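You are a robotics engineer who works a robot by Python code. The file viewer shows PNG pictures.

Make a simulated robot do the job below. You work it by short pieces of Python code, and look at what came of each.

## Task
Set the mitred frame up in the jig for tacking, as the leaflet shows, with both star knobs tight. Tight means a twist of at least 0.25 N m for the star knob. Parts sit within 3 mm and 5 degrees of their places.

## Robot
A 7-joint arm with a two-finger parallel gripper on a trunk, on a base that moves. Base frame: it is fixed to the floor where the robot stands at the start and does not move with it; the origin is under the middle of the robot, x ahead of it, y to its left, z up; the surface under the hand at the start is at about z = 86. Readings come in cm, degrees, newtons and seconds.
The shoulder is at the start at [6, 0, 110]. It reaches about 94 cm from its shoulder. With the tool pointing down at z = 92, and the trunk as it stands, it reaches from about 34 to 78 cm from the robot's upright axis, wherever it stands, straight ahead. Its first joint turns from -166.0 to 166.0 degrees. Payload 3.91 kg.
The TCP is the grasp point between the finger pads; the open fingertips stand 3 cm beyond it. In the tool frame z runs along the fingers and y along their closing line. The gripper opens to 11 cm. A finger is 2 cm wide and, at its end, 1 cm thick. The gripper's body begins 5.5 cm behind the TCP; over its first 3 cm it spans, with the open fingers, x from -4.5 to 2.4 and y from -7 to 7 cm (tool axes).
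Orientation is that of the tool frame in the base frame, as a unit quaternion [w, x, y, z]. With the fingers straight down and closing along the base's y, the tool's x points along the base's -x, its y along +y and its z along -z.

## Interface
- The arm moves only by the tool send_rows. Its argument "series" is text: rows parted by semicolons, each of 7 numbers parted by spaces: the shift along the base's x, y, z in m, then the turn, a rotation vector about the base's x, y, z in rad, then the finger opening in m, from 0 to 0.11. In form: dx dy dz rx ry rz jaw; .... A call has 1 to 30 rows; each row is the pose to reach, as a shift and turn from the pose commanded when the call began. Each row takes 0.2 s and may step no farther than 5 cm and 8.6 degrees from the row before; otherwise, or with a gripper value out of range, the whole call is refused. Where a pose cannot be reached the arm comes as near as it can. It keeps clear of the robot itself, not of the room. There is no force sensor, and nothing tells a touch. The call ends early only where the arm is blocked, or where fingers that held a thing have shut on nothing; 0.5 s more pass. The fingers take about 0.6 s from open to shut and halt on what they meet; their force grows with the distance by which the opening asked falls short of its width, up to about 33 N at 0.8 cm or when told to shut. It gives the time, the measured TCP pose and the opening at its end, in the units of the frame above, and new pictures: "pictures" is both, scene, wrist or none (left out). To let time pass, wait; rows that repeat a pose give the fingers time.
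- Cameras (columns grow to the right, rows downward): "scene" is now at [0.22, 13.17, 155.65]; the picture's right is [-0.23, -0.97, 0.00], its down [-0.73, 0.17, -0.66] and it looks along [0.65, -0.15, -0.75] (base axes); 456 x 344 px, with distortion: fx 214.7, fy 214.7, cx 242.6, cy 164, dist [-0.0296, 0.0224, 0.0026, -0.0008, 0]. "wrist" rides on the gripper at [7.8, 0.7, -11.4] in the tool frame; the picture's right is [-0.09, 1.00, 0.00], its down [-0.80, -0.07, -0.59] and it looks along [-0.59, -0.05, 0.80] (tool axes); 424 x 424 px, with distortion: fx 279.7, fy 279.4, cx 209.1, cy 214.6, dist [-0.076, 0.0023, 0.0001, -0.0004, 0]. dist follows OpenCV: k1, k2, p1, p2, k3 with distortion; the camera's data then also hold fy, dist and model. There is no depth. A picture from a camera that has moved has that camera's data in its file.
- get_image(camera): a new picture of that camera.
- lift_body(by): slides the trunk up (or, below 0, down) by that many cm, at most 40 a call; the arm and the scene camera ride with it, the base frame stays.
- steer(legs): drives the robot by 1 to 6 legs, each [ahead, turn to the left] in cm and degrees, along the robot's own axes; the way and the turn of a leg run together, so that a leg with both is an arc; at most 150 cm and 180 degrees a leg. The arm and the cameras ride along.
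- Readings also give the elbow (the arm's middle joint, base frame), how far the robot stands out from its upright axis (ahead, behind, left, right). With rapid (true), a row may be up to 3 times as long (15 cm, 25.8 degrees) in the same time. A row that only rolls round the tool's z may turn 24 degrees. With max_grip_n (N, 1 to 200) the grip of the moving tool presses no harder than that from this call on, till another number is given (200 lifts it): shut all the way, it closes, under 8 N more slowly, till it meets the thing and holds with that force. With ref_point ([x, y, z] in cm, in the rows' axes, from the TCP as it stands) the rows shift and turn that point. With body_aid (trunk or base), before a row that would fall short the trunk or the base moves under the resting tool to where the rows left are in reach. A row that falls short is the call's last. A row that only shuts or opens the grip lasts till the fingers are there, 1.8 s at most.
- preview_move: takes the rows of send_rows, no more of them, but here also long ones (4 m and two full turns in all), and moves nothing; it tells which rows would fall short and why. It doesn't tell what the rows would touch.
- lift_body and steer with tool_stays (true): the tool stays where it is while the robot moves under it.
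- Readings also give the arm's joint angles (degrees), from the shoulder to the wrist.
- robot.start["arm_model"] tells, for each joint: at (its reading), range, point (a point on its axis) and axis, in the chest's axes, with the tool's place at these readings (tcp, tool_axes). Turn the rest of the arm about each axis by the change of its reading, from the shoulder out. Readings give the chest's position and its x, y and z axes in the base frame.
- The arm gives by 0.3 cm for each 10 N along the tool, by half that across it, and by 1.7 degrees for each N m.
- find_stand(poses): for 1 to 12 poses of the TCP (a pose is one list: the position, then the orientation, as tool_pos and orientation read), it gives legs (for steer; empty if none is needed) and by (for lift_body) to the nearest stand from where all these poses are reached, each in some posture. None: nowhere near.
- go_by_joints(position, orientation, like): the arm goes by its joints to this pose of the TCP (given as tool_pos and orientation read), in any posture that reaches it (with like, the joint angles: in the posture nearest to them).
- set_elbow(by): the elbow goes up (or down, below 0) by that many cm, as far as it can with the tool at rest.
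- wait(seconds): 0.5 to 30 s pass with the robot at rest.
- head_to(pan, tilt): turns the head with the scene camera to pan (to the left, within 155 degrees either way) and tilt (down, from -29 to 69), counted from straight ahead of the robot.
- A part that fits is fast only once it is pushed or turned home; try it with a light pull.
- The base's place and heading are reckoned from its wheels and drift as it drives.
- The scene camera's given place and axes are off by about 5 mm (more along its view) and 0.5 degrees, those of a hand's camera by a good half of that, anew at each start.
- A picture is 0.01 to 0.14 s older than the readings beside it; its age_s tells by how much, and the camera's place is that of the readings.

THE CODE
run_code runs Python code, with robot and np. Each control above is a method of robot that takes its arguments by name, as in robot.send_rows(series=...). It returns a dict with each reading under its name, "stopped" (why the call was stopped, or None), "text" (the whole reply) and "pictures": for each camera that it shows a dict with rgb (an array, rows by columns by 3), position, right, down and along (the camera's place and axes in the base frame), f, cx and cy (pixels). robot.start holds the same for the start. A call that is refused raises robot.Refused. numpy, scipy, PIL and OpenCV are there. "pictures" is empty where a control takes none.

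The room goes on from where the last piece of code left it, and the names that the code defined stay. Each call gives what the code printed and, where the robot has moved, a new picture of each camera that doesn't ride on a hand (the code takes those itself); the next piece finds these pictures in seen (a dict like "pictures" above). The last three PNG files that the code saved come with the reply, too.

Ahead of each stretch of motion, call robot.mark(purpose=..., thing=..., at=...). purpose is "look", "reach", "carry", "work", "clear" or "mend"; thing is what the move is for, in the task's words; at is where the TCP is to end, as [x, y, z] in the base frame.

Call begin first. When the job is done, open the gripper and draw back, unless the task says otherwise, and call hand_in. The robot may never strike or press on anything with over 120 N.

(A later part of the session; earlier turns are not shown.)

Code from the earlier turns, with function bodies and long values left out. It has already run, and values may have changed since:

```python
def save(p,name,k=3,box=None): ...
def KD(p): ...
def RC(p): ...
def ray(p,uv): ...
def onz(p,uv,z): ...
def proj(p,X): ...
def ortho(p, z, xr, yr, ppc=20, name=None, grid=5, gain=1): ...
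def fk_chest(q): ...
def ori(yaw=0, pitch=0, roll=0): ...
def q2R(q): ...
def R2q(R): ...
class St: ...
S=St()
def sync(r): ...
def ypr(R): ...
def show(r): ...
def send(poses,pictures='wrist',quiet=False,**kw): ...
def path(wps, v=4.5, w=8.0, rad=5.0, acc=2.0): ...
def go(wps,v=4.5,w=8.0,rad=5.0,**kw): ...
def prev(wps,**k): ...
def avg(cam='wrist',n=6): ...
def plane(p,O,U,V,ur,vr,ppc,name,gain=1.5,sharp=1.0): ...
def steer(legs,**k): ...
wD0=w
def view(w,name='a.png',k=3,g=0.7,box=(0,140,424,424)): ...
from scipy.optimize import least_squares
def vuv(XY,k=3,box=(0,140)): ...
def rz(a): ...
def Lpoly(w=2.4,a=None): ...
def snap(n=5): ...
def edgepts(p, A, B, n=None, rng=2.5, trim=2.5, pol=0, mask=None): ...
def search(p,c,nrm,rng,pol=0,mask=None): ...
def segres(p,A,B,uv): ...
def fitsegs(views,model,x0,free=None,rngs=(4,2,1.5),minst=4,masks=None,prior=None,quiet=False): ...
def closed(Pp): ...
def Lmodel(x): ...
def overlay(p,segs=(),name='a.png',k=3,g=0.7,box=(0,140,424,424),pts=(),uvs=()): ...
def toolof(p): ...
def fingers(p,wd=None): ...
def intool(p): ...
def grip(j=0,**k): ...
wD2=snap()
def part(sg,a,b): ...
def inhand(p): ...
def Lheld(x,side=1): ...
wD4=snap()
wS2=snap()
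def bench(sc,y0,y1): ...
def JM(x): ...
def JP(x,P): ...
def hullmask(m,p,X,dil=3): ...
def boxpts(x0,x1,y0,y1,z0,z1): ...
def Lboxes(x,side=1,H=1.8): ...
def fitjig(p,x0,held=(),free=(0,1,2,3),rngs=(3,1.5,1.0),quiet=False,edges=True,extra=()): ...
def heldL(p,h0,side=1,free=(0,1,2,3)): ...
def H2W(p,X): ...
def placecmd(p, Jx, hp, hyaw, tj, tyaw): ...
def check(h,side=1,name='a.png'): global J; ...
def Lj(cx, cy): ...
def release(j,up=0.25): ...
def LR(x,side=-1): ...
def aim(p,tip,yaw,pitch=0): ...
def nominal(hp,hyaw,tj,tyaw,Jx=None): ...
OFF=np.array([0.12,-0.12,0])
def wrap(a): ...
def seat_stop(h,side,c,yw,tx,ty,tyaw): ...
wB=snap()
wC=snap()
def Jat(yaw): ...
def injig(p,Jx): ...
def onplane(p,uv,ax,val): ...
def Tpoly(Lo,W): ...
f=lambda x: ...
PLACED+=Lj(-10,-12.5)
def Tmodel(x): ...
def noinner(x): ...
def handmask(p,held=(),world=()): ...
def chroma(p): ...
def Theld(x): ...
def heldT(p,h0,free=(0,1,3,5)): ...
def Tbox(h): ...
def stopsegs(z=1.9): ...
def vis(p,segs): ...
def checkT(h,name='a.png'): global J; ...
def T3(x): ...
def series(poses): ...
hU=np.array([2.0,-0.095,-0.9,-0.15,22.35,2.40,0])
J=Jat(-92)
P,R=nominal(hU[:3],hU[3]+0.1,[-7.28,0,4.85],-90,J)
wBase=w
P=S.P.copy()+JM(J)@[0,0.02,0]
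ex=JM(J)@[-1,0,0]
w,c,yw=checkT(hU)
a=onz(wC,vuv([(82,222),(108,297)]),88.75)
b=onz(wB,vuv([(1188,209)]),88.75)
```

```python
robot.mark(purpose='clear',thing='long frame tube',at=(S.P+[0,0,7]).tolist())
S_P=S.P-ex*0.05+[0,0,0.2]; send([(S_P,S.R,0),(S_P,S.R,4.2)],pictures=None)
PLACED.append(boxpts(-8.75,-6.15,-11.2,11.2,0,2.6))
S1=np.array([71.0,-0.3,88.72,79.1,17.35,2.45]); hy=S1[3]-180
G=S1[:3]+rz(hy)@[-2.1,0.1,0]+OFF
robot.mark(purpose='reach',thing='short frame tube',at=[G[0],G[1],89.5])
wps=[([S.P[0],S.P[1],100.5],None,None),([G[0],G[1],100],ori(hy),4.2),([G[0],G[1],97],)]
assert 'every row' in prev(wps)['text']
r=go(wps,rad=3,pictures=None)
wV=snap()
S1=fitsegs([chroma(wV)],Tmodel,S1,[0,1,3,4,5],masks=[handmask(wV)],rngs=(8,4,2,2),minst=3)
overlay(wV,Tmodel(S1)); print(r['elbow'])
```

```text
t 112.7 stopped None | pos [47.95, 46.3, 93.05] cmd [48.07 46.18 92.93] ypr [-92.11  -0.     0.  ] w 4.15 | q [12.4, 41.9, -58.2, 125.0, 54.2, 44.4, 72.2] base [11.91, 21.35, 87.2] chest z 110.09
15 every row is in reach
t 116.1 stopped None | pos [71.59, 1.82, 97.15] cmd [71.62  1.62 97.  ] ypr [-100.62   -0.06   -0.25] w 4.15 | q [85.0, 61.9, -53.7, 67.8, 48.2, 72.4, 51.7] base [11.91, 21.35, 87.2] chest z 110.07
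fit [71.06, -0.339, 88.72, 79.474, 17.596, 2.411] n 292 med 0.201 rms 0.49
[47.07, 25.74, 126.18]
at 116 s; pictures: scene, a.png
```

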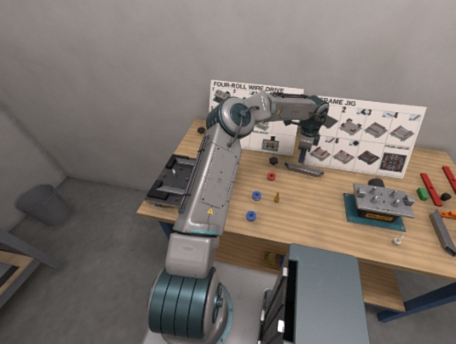

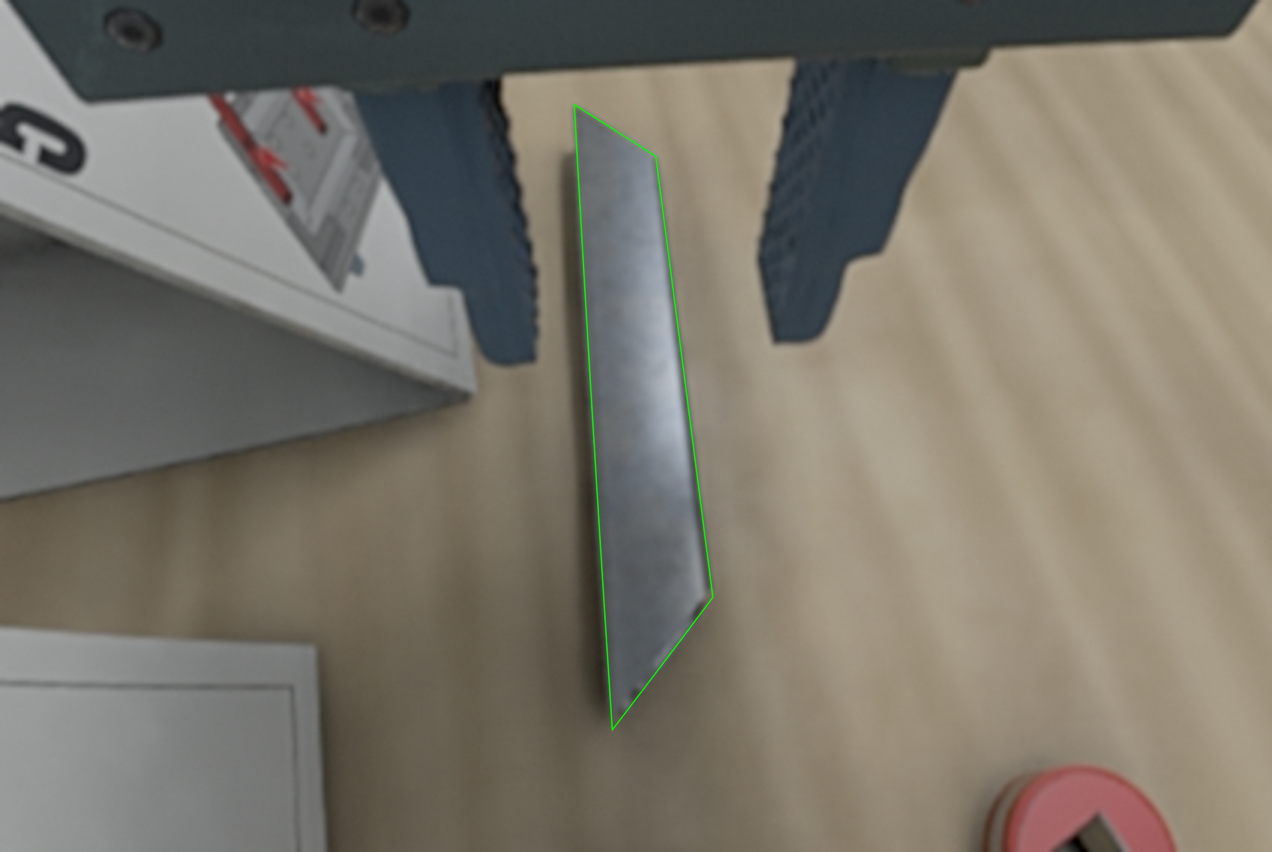

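```python
S1[:3]+=rz(S1[3])@[-0.13,0,0]; S1[4]=17.33; hy=S1[3]-180
P,R=aim(wV,S1[:3]+rz(hy)@[-2.1,0,-1.5],hy-0.2)
robot.mark(purpose='reach',thing='short frame tube',at=P.tolist())
pt=path([(P,R,4.2)],v=2.5); r=send(pt+[(P,R,0)],pictures=None)
wV2=snap(); hV=np.array([2.1,-0.095,-0.9,179.85,17.33,2.42,0])
def Tfull(x,H=2.35):
    m=Theld(x); return m+[(a-[0,0,H],b-[0,0,H]) for a,b in (m[1],m[3])]
overlay(inhand(wV2),Tfull(hV),'a.png',8,box=(160,290,290,424)); view(wV2,'b.png',8,box=(160,290,290,424)); view(wV2,'c.png')
```

```text
t 117.9 stopped None | pos [71.79, 1.41, 89.59] cmd [71.69  1.26 89.45] ypr [-100.62    0.01   -0.16] w 2.44 | q [86.2, 68.0, -51.1, 68.5, 51.9, 66.3, 49.7] base [11.91, 21.35, 87.2] chest z 110.05
at 118 s; pictures: scene, a.png, b.png, c.png
```

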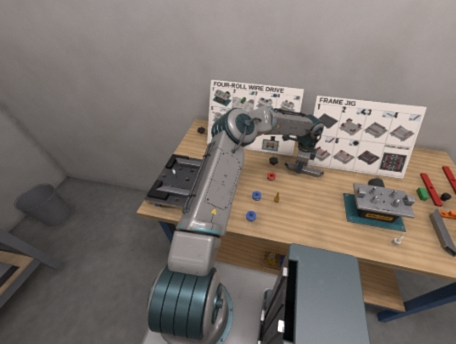

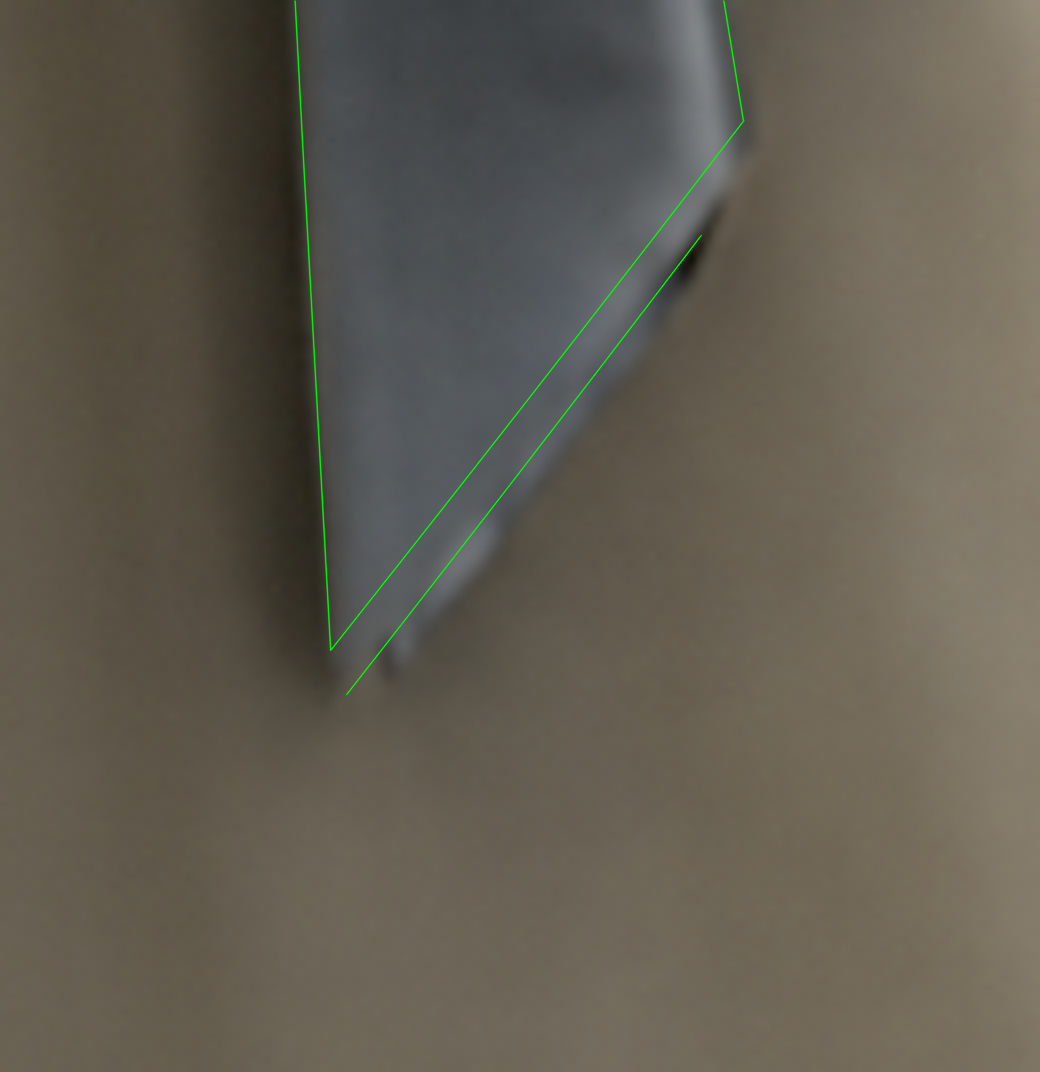

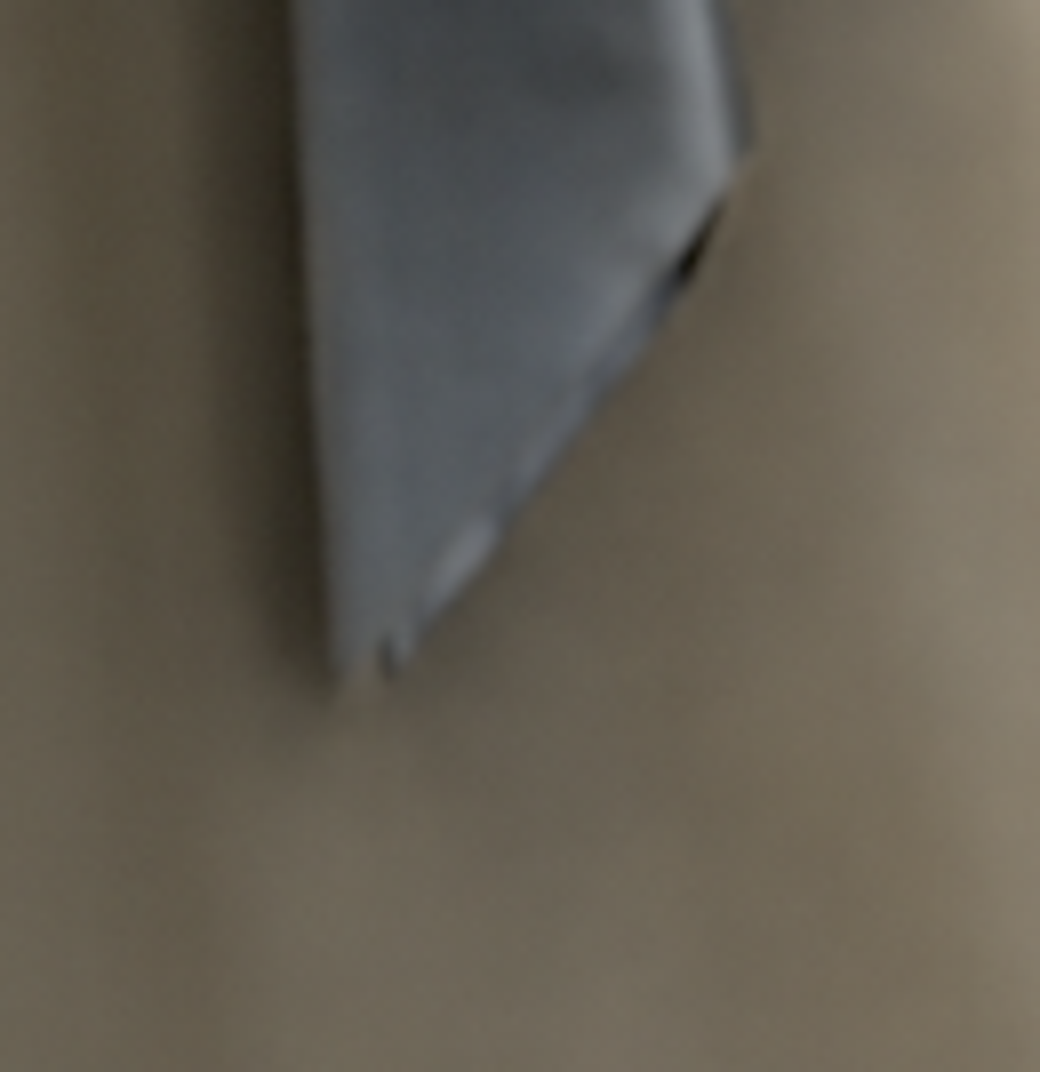

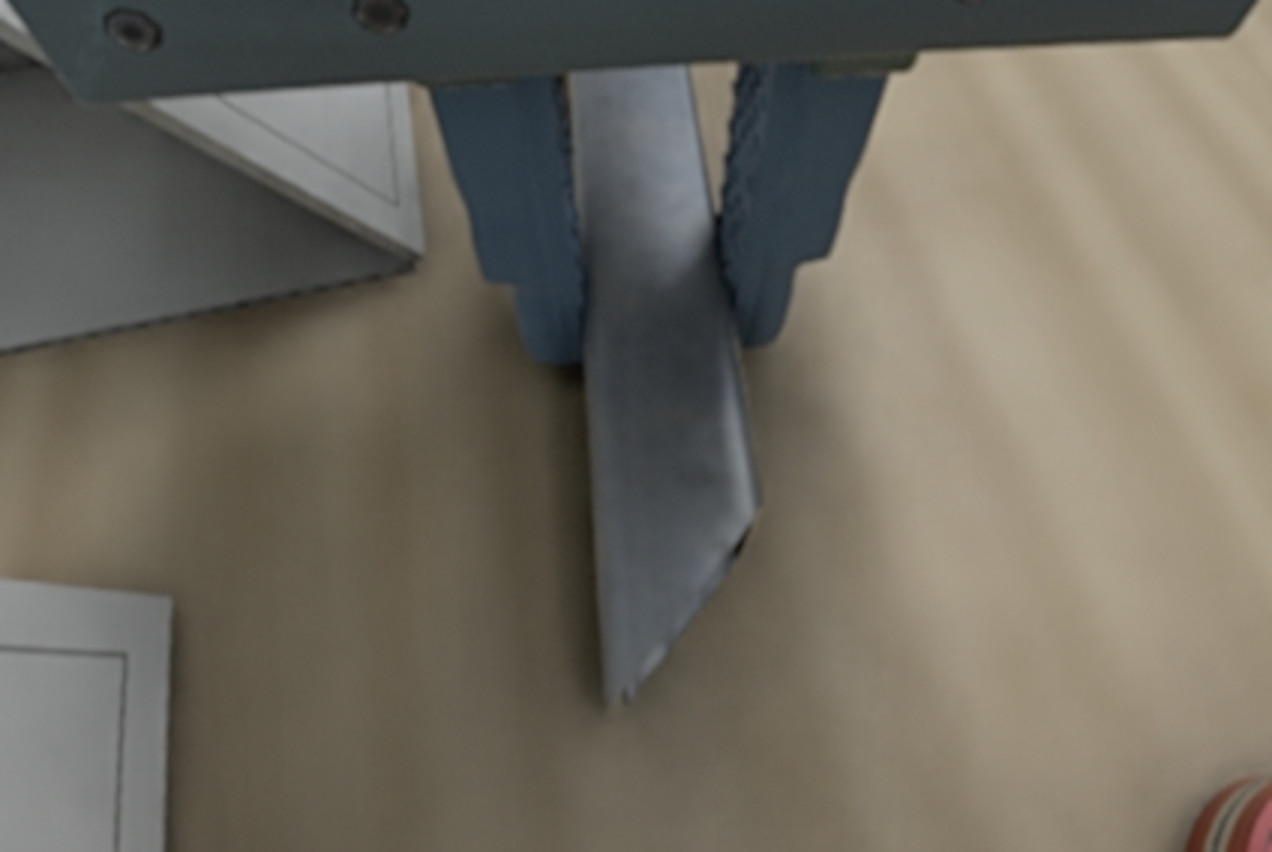

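```python
hV=np.array([1.92,-0.105,-0.9,179.85,17.4,2.44,0])
J=Jat(-2); P,R=nominal(hV[:3],hV[3]+0.2,[0,10.3,5.3],180,J); print(P,ypr(R))
robot.mark(purpose='carry',thing='short frame tube',at=(P-[0,0.3,2.9]).tolist())
wps=[([S.P[0]-0.5,S.P[1],96],None,0),([S.P[0]-3,S.P[1]+6,101],None,0),([P[0],P[1],101],R),(P,R)]
assert 'every row' in prev(wps,v=4,rad=3)['text']
r=go(wps,v=4,rad=3,pictures=None)
w,c,yw=checkT(hV); print(r['elbow'])
def framesegs(z=2.4):
    return Tmodel([7.5,0,z,90,22.35,2.44])+Tmodel([-7.5,0,z,-90,22.35,2.44])
overlay(injig(w,J),vis(injig(w,J),framesegs()+stopsegs()),'b.png',6,box=(120,280,320,424)); view(w,'c.png',6,box=(120,280,320,424))
```

```text
[53.99 54.17 95.92] [-2.25 -0.    0.  ]
19 every row is in reach
t 122.1 stopped None | pos [53.78, 54.22, 96.0] cmd [53.99 54.17 95.92] ypr [-2.41 -0.22 -0.23] w 2.44 | q [25.9, 38.0, -37.7, 106.0, 31.0, 46.9, 10.1] base [11.91, 21.35, 87.2] chest z 110.06
jig [55.352, 43.864, 89.568, -2.412, 0.0, 0.0, 0.775] holes 9 n 165 med 0.205
tube in jig [-0.117, 10.252, 5.398] yaw 179.84 tool ypr [-2.43 -0.27 -0.11]
[26.72, 48.77, 138.11]
at 122 s; pictures: scene, a.png, b.png, c.png
```

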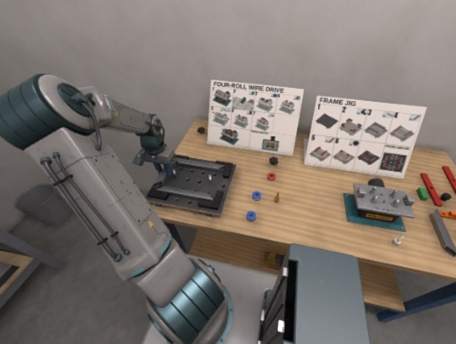

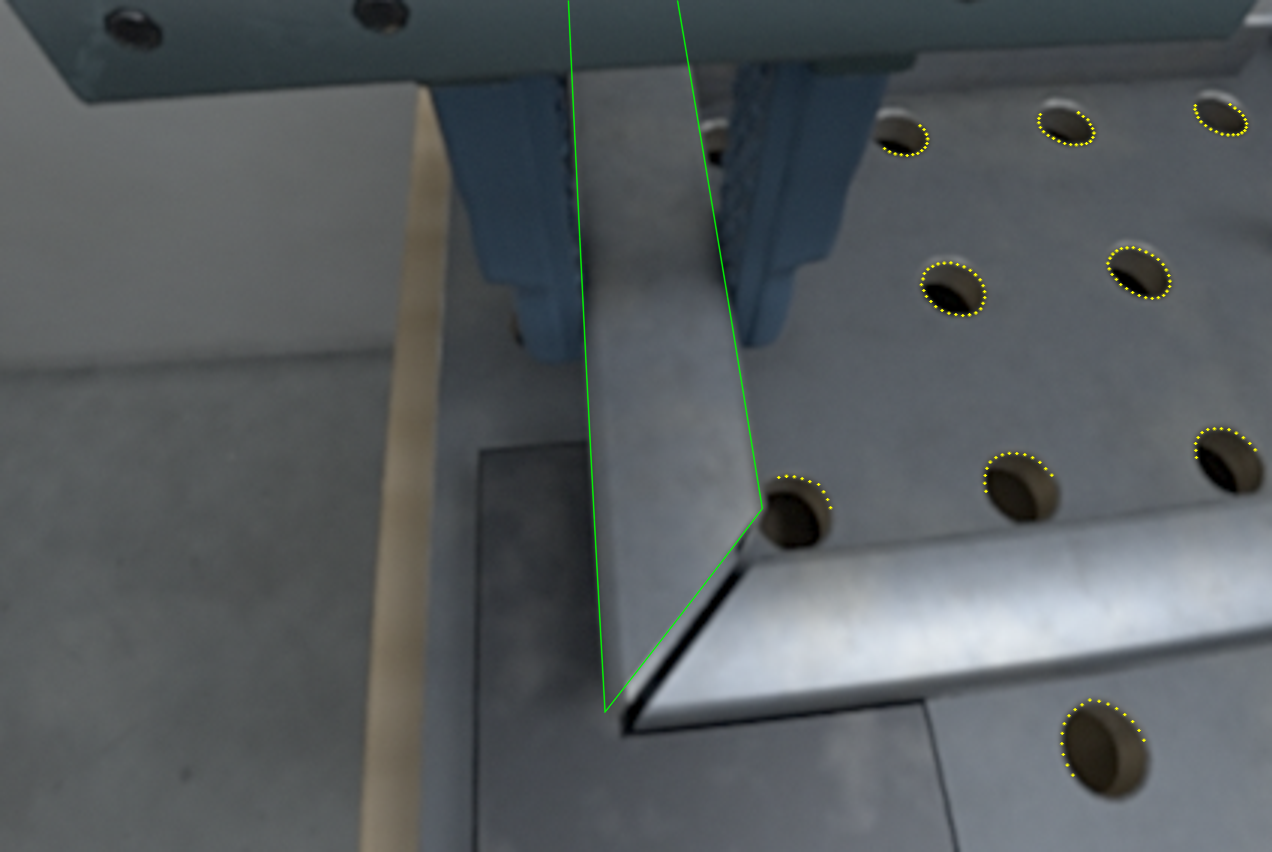

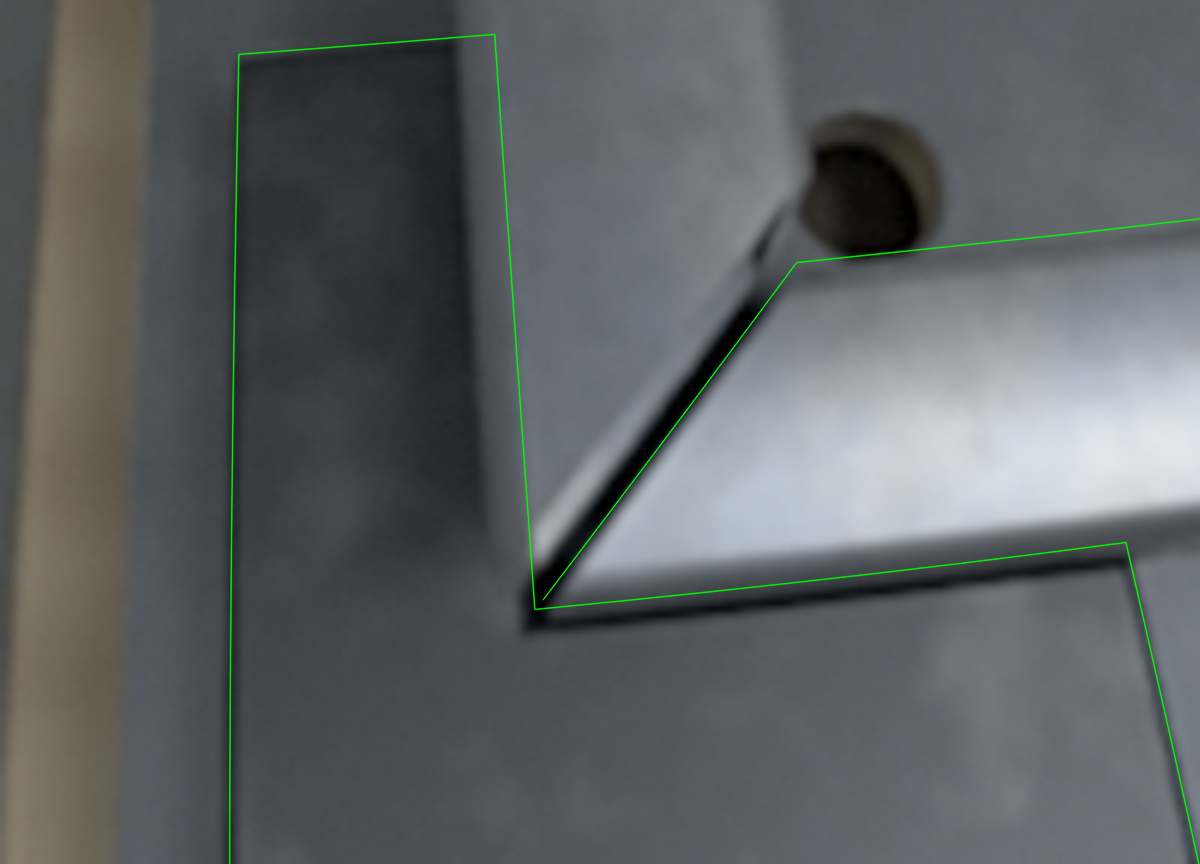

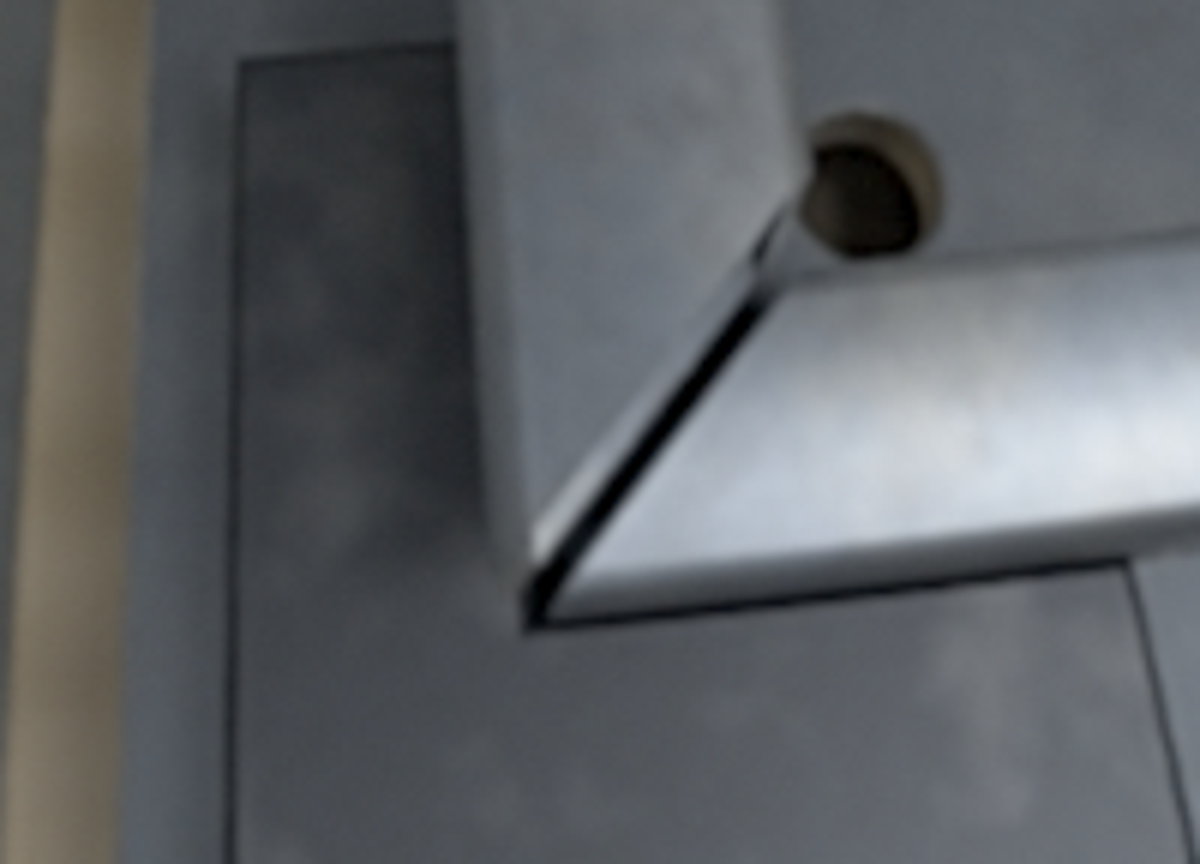

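```python
P=S.P.copy(); M=JM(J); R_=ori(ypr(S.R)[0]+0.3)
send([(P+M@d,R_,0) for d in([0.03,0,-0.25],[0.04,0,-0.6],[0.04,-0.05,-0.78],[0.04,-0.18,-0.8],[0.04,-0.29,-0.8])],pictures=None)
w,c,yw=checkT(hV); view(w,'c.png',6,box=(120,280,320,424))
```

```text
t 123.4 stopped None | pos [53.8, 54.04, 95.24] cmd [54.02 53.88 95.12] ypr [-1.72 -0.11 -0.  ] w 2.44 | q [26.6, 38.4, -37.1, 106.5, 31.4, 46.0, 9.0] base [11.91, 21.35, 87.2] chest z 110.06
jig [55.518, 43.861, 89.73, -2.31, 0.0, 0.0, 0.775] holes 8 n 146 med 0.183
tube in jig [-0.101, 9.948, 4.647] yaw -179.69 tool ypr [-1.85 -0.27 -0.18]
at 123 s; pictures: scene, a.png, c.png
```

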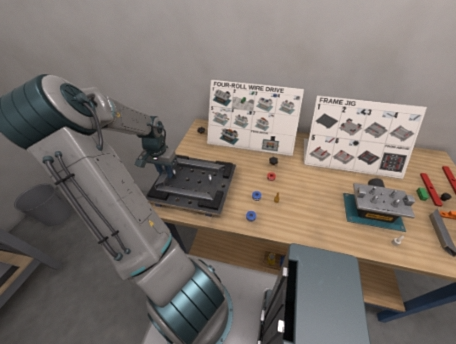

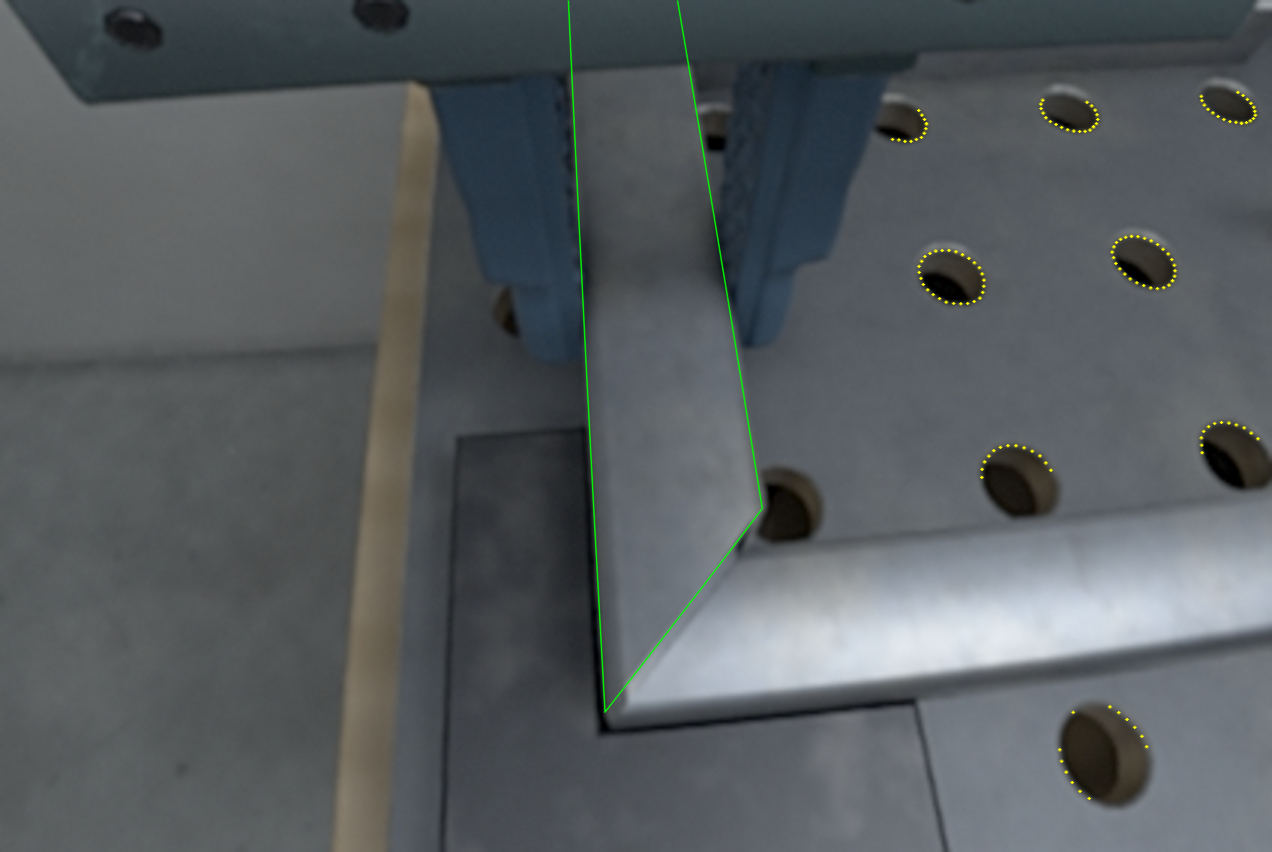

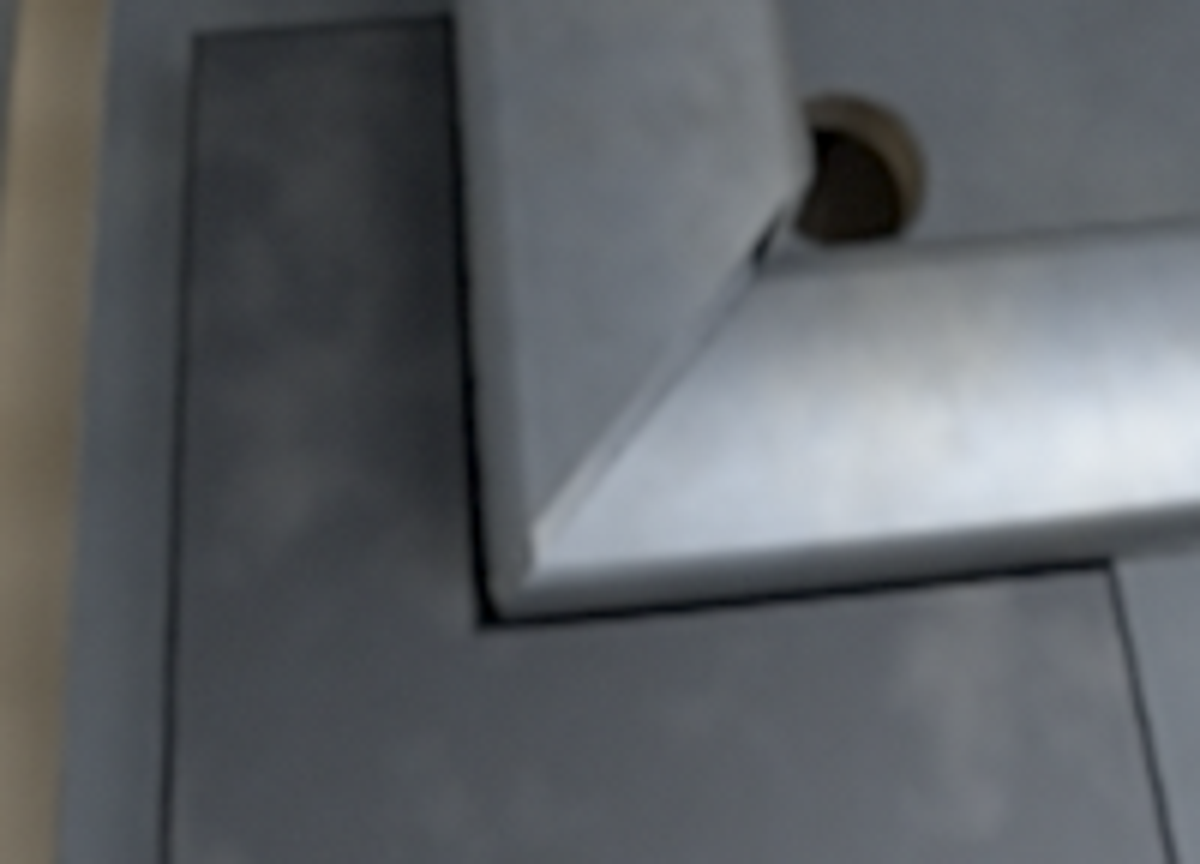

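```python
P=S.P.copy(); M=JM(J); R_=ori(ypr(S.R)[0]-0.2); c0=c
send([(P+M@[0.04,0.03,-d],R_,0) for d in(0.15,0.4,0.7,1.0)],pictures=None)
w,c,yw=checkT(hV); view(w,'c.png',6,box=(120,280,320,424))
```

```text
t 124.4 stopped None | pos [53.91, 54.02, 94.32] cmd [54.06 53.91 94.12] ypr [-1.72 -0.11 -0.12] w 2.44 | q [27.2, 39.5, -36.3, 106.6, 32.1, 44.9, 8.5] base [11.91, 21.35, 87.2] chest z 110.06
jig [55.584, 43.896, 89.686, -2.219, 0.0, 0.0, 0.775] holes 9 n 146 med 0.194
tube in jig [-0.059, 9.955, 3.642] yaw -179.72 tool ypr [-1.79 -0.26 -0.22]
at 124 s; pictures: scene, a.png, c.png
```

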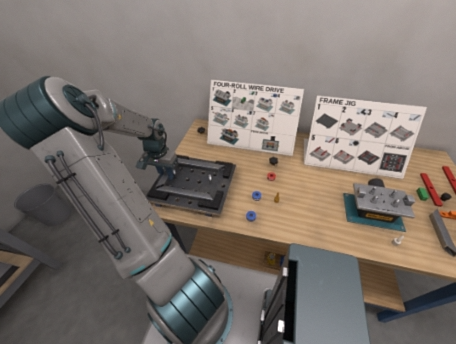

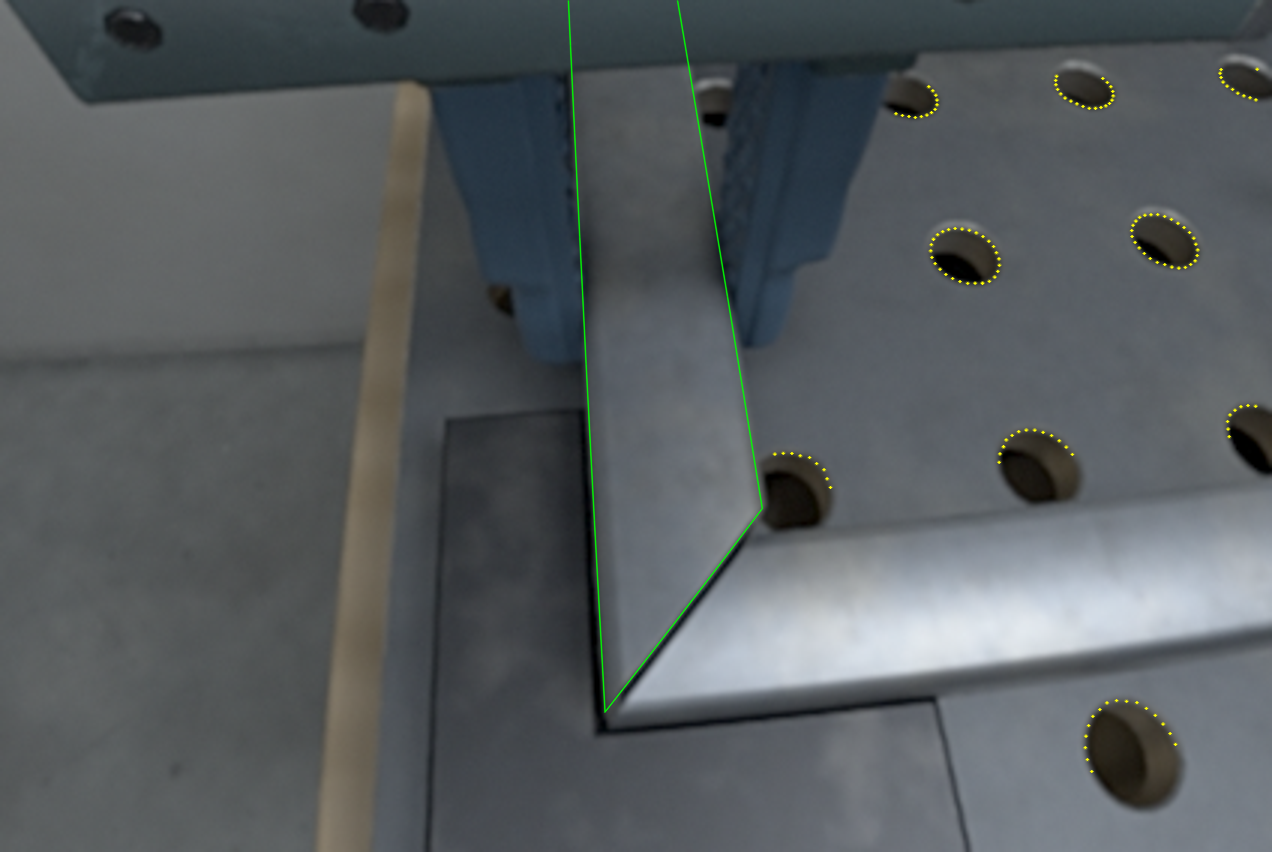

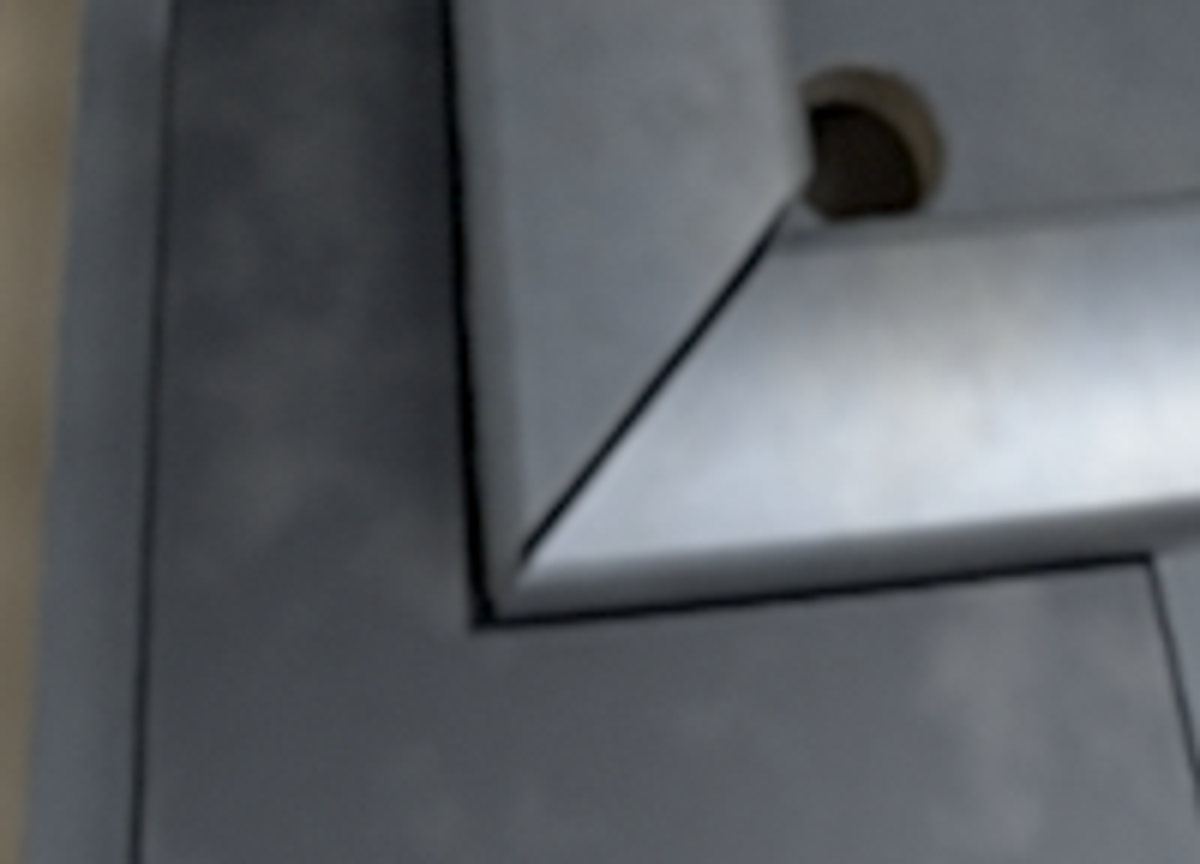

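```python
P=S.P.copy(); M=JM(J)
send([(P+M@[0.0,a,-d],S.R,0) for a,d in((0.03,0.2),(0.07,0.55),(0.1,0.9),(0.1,1.2),(0.1,1.4))],pictures=None)
w,c,yw=checkT(hV); wV5=w
S2=np.array([51.5,-46.5,88.75,-7,17.4,2.45])
o=least_squares(lambda x:(proj(wS2,Tpoly(x[3],2.45)@rz(x[2]).T+[x[0],x[1],88.75])-vuv([(334,750),(838,600),(755,550),(391,657)])).ravel(),[51,-46,-5,17.4]); print(o.x,np.abs(o.fun).max())
S2[[0,1,3]]=o.x[:3]
print(onz(wS2,vuv([(1142,568)]),87.2),onz(wD0,vuv([(646,729),(636,396)]),87.2),onz(wD4,vuv([(659,574),(818,333)]),87.2),onz(wD2,vuv([(1205,254)]),87.2))
```

```text
t 125.7 stopped None | pos [54.01, 54.03, 92.97] cmd [54.06 54.01 92.72] ypr [-1.83 -0.11 -0.  ] w 2.44 | q [28.0, 40.7, -35.2, 106.8, 33.2, 43.3, 7.8] base [11.91, 21.35, 87.2] chest z 110.07
jig [55.344, 43.875, 89.621, -2.386, 0.0, 0.0, 0.775] holes 7 n 117 med 0.19
tube in jig [-0.022, 10.028, 2.33] yaw -179.82 tool ypr [-2.06 -0.25 -0.15]
[ 51.45 -47.22  -4.23  17.36] 1.585907099196902
[ 71.41 -52.11  87.2 ] [[ 71.21 -52.41  87.2 ]
 [ 77.54 -63.5   87.2 ]] [[ 71.37 -52.45  87.2 ]
 [ 77.74 -63.53  87.2 ]] [ 77.39 -63.65  87.2 ]
at 126 s; pictures: scene, a.png
```

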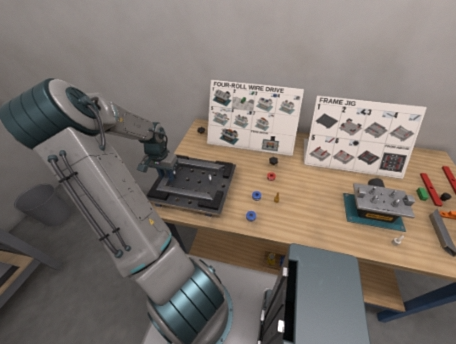

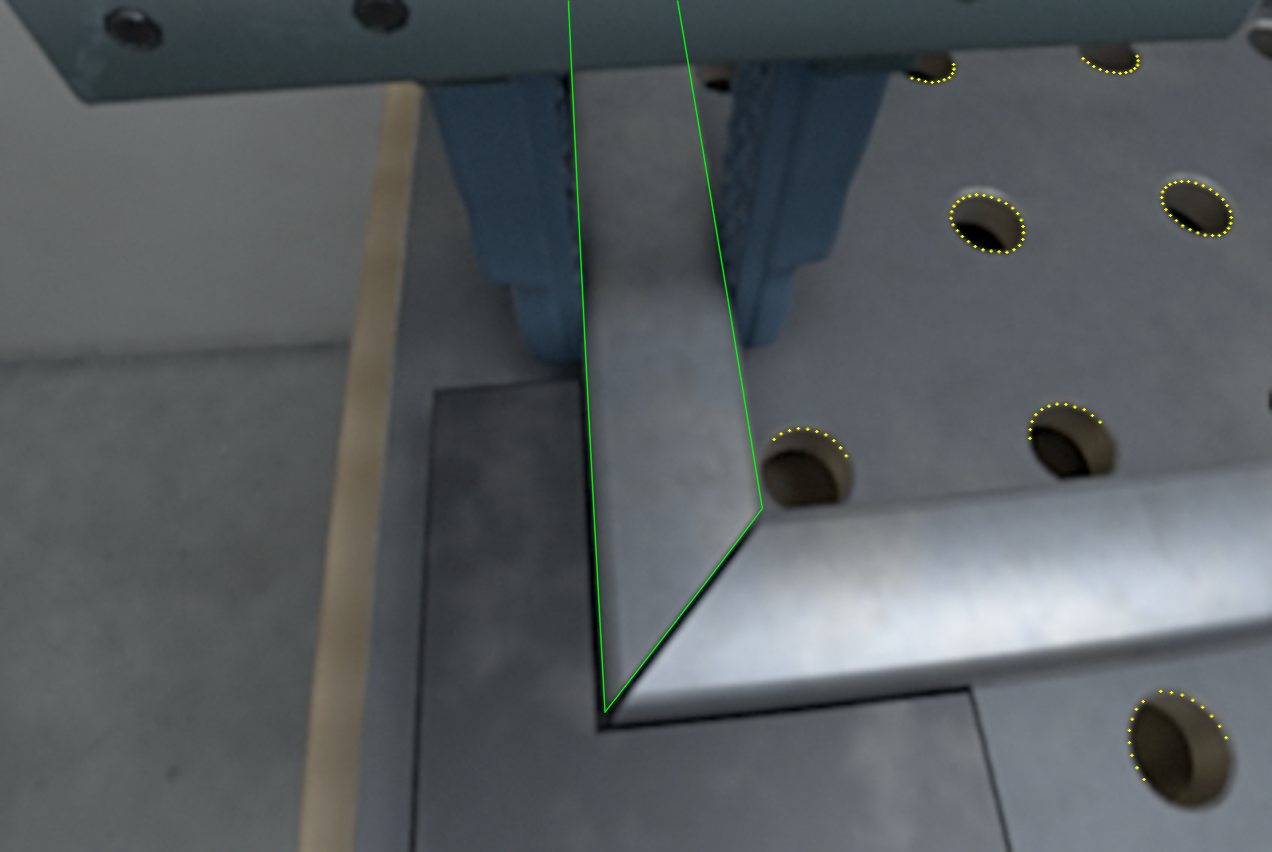

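```python
robot.mark(purpose='clear',thing='short frame tube',at=[S.P[0],S.P[1],104])
release(4.0,0.2); PLACED.append(boxpts(-8.75,8.75,8.75,11.25,0,2.6))
go([([S.P[0],S.P[1],104],None,None)],pictures=None)
G=S2[:3]+rz(S2[3])@[-2.0,0.1,0]
robot.mark(purpose='reach',thing='short frame tube',at=[G[0],G[1],89.5])
wJ1=snap(); Jx=fitjig(wJ1,J); overlay(injig(wJ1,Jx),framesegs()+Tmodel([0,10.03,2.4,180,17.4,2.44]),'b.png')
r=steer([[-45,0]])
sc6=avg('scene'); bench(sc6,5,40); bench(sc6,-65,-45)
wps=[([G[0],G[1],104],ori(S2[3]),4.0),([G[0],G[1],98],)]
assert 'every row' in prev(wps,rad=3)['text']
r=go(wps,rad=3,pictures=None)
wW=snap()
S2=fitsegs([chroma(wW)],Tmodel,S2,[0,1,3],masks=[handmask(wW)],rngs=(12,8,4),minst=3)
S2=fitsegs([chroma(wW)],Tmodel,S2,[0,1,3,4,5],masks=[handmask(wW)],rngs=(3,2,2),minst=3)
overlay(wW,Tmodel(S2)); print(r['elbow'])
```

```text
t 126.3 stopped None | pos [53.94, 54.05, 93.11] cmd [54.06 54.01 92.92] ypr [-1.83 -0.11 -0.  ] w 4.04 | q [27.9, 40.6, -35.3, 106.8, 33.1, 43.3, 7.9] base [11.91, 21.35, 87.2] chest z 110.06
t 128.1 stopped None | pos [54.04, 54.17, 104.2] cmd [ 54.06  54.01 104.  ] ypr [-1.83 -0.11 -0.  ] w 4.04 | q [23.0, 30.7, -42.0, 102.5, 24.2, 56.3, 14.7] base [11.91, 21.35, 87.2] chest z 110.06
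jig [55.564, 43.986, 89.558, -2.147, 0.0, 0.0, 0.775] holes 13 n 256 med 0.245
t 131.1 stopped None | pos [52.18, 9.18, 104.03] cmd [ 52.18   9.18 104.03] ypr [-1.95  0.   -0.11] w 4.04 | q [23.0, 30.8, -42.0, 102.4, 24.2, 56.3, 14.8] base [10.51, -23.64, 87.3] chest z 109.97
stands out [40.4, 25.2, 25.8, 45.6]
bench edge off by -0.04 at y 5 40
bench edge off by -0.69 at y -65 -45
16 every row is in reach
t 134.7 stopped None | pos [49.42, -46.98, 98.03] cmd [ 49.46 -46.97  98.  ] ypr [-3.9   0.   -0.11] w 4.04 | q [91.8, 36.2, -43.2, 107.6, 32.2, 49.1, -59.9] base [10.51, -23.65, 87.3] chest z 109.95
fit [50.889, -47.467, 88.75, -4.419, 17.4, 2.45] n 292 med 0.206 rms 0.535
fit [50.988, -47.48, 88.75, -4.44, 17.642, 2.43] n 291 med 0.184 rms 0.269
[34.74, -21.86, 139.01]
at 135 s; pictures: scene, b.png, a.png
```

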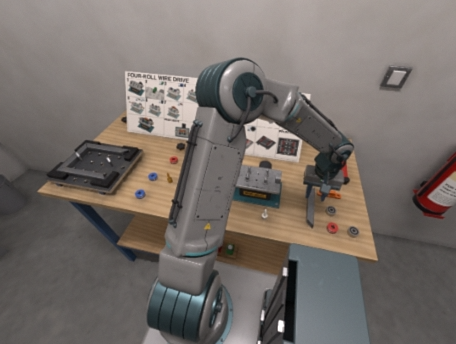

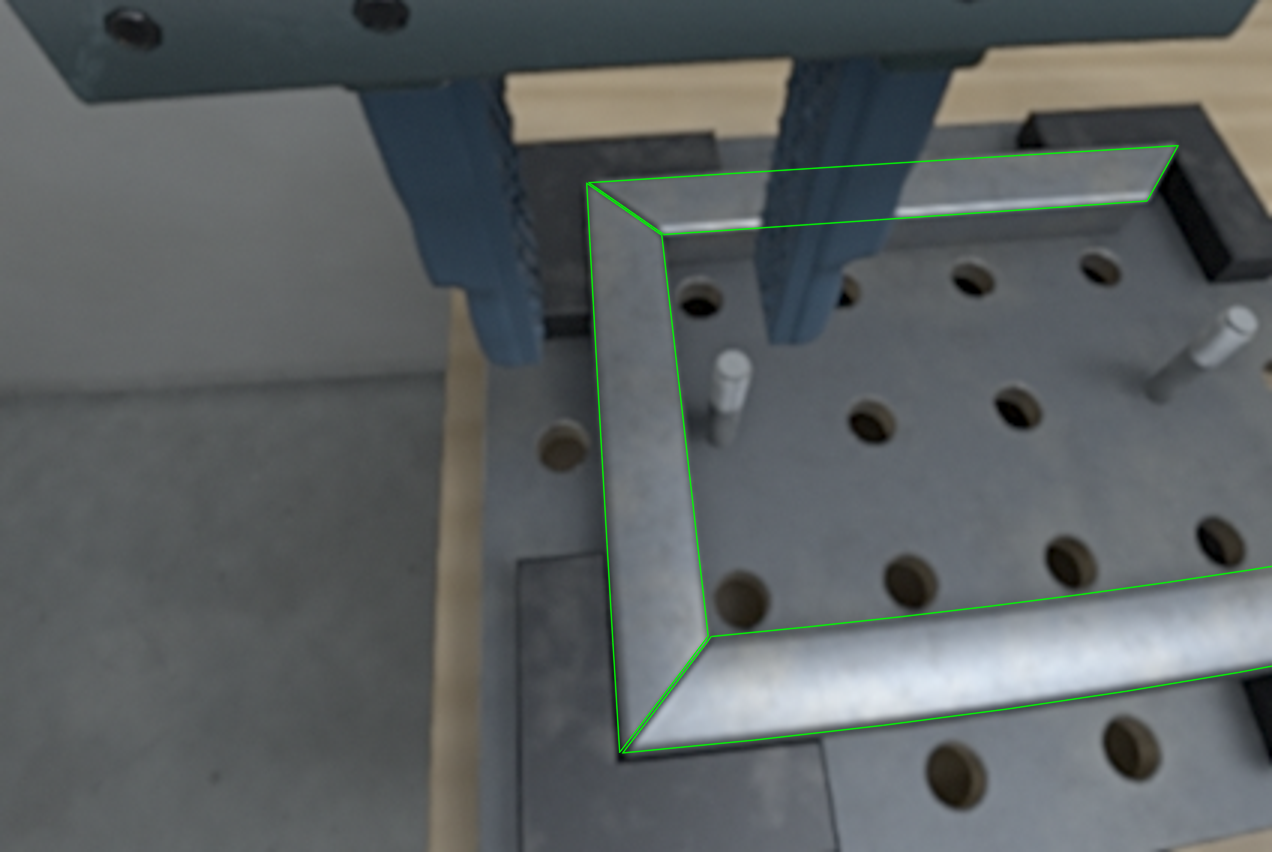

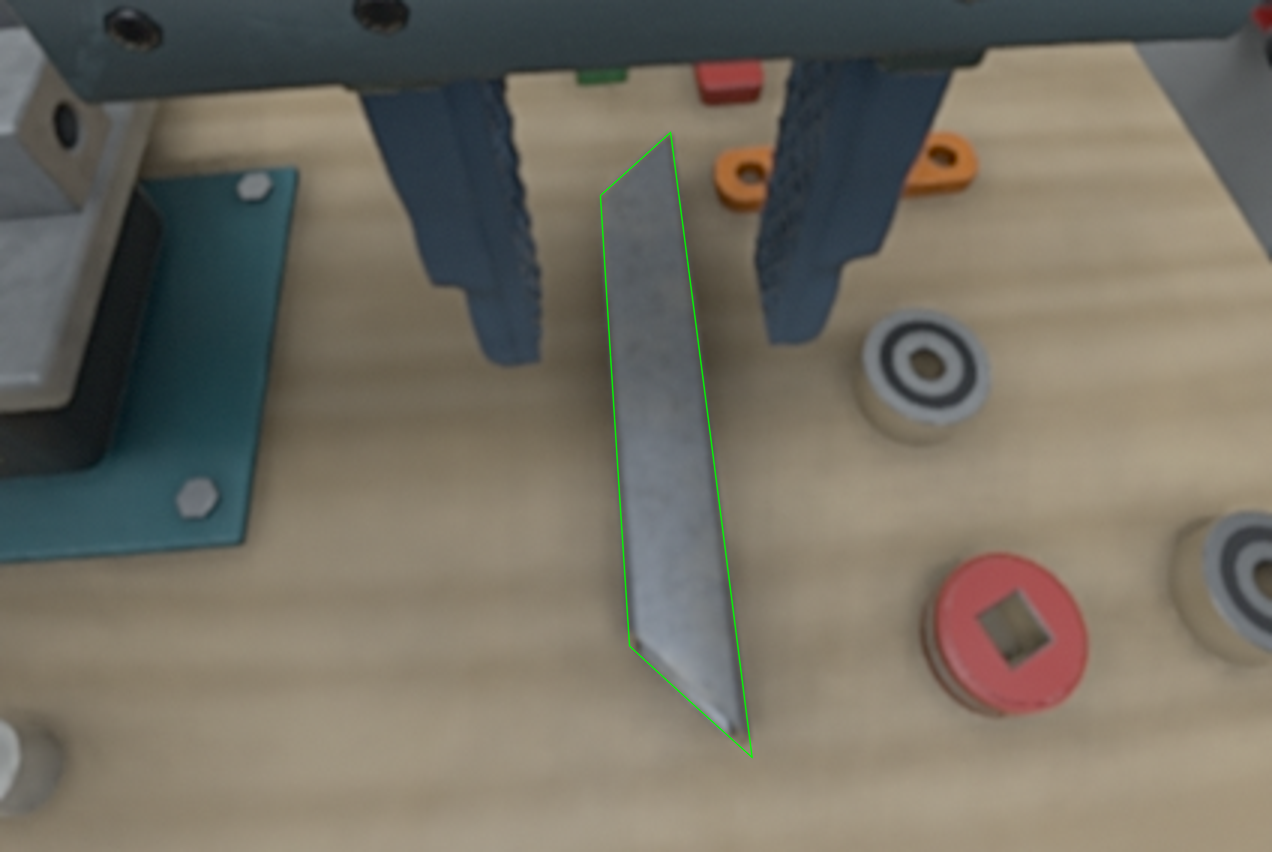

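```python
S2[0]=51.07
P,R=aim(wW,S2[:3]+rz(S2[3])@[-2.05,0,-1.5],S2[3]-0.25)
robot.mark(purpose='reach',thing='short frame tube',at=P.tolist())
pt=path([(P+[0,0,3],R,4.0),(P,R,4.0)],v=2.5); r=send(pt+[(P,R,0)],pictures=None)
wW2=snap(); hW=np.array([2.05,-0.1,-0.9,-0.15,17.4,2.44,0])
overlay(inhand(wW2),Tfull(hW),'a.png',8,box=(160,290,290,424)); view(wW2,'b.png',8,box=(160,290,290,424))
```

```text
t 136.7 stopped None | pos [49.0, -47.17, 89.69] cmd [ 49.08 -47.32  89.57] ypr [-4.59  0.12 -0.11] w 2.47 | q [97.6, 43.9, -35.8, 109.4, 39.5, 39.5, -65.4] base [10.51, -23.65, 87.3] chest z 109.95
at 137 s; pictures: scene, a.png, b.png
```

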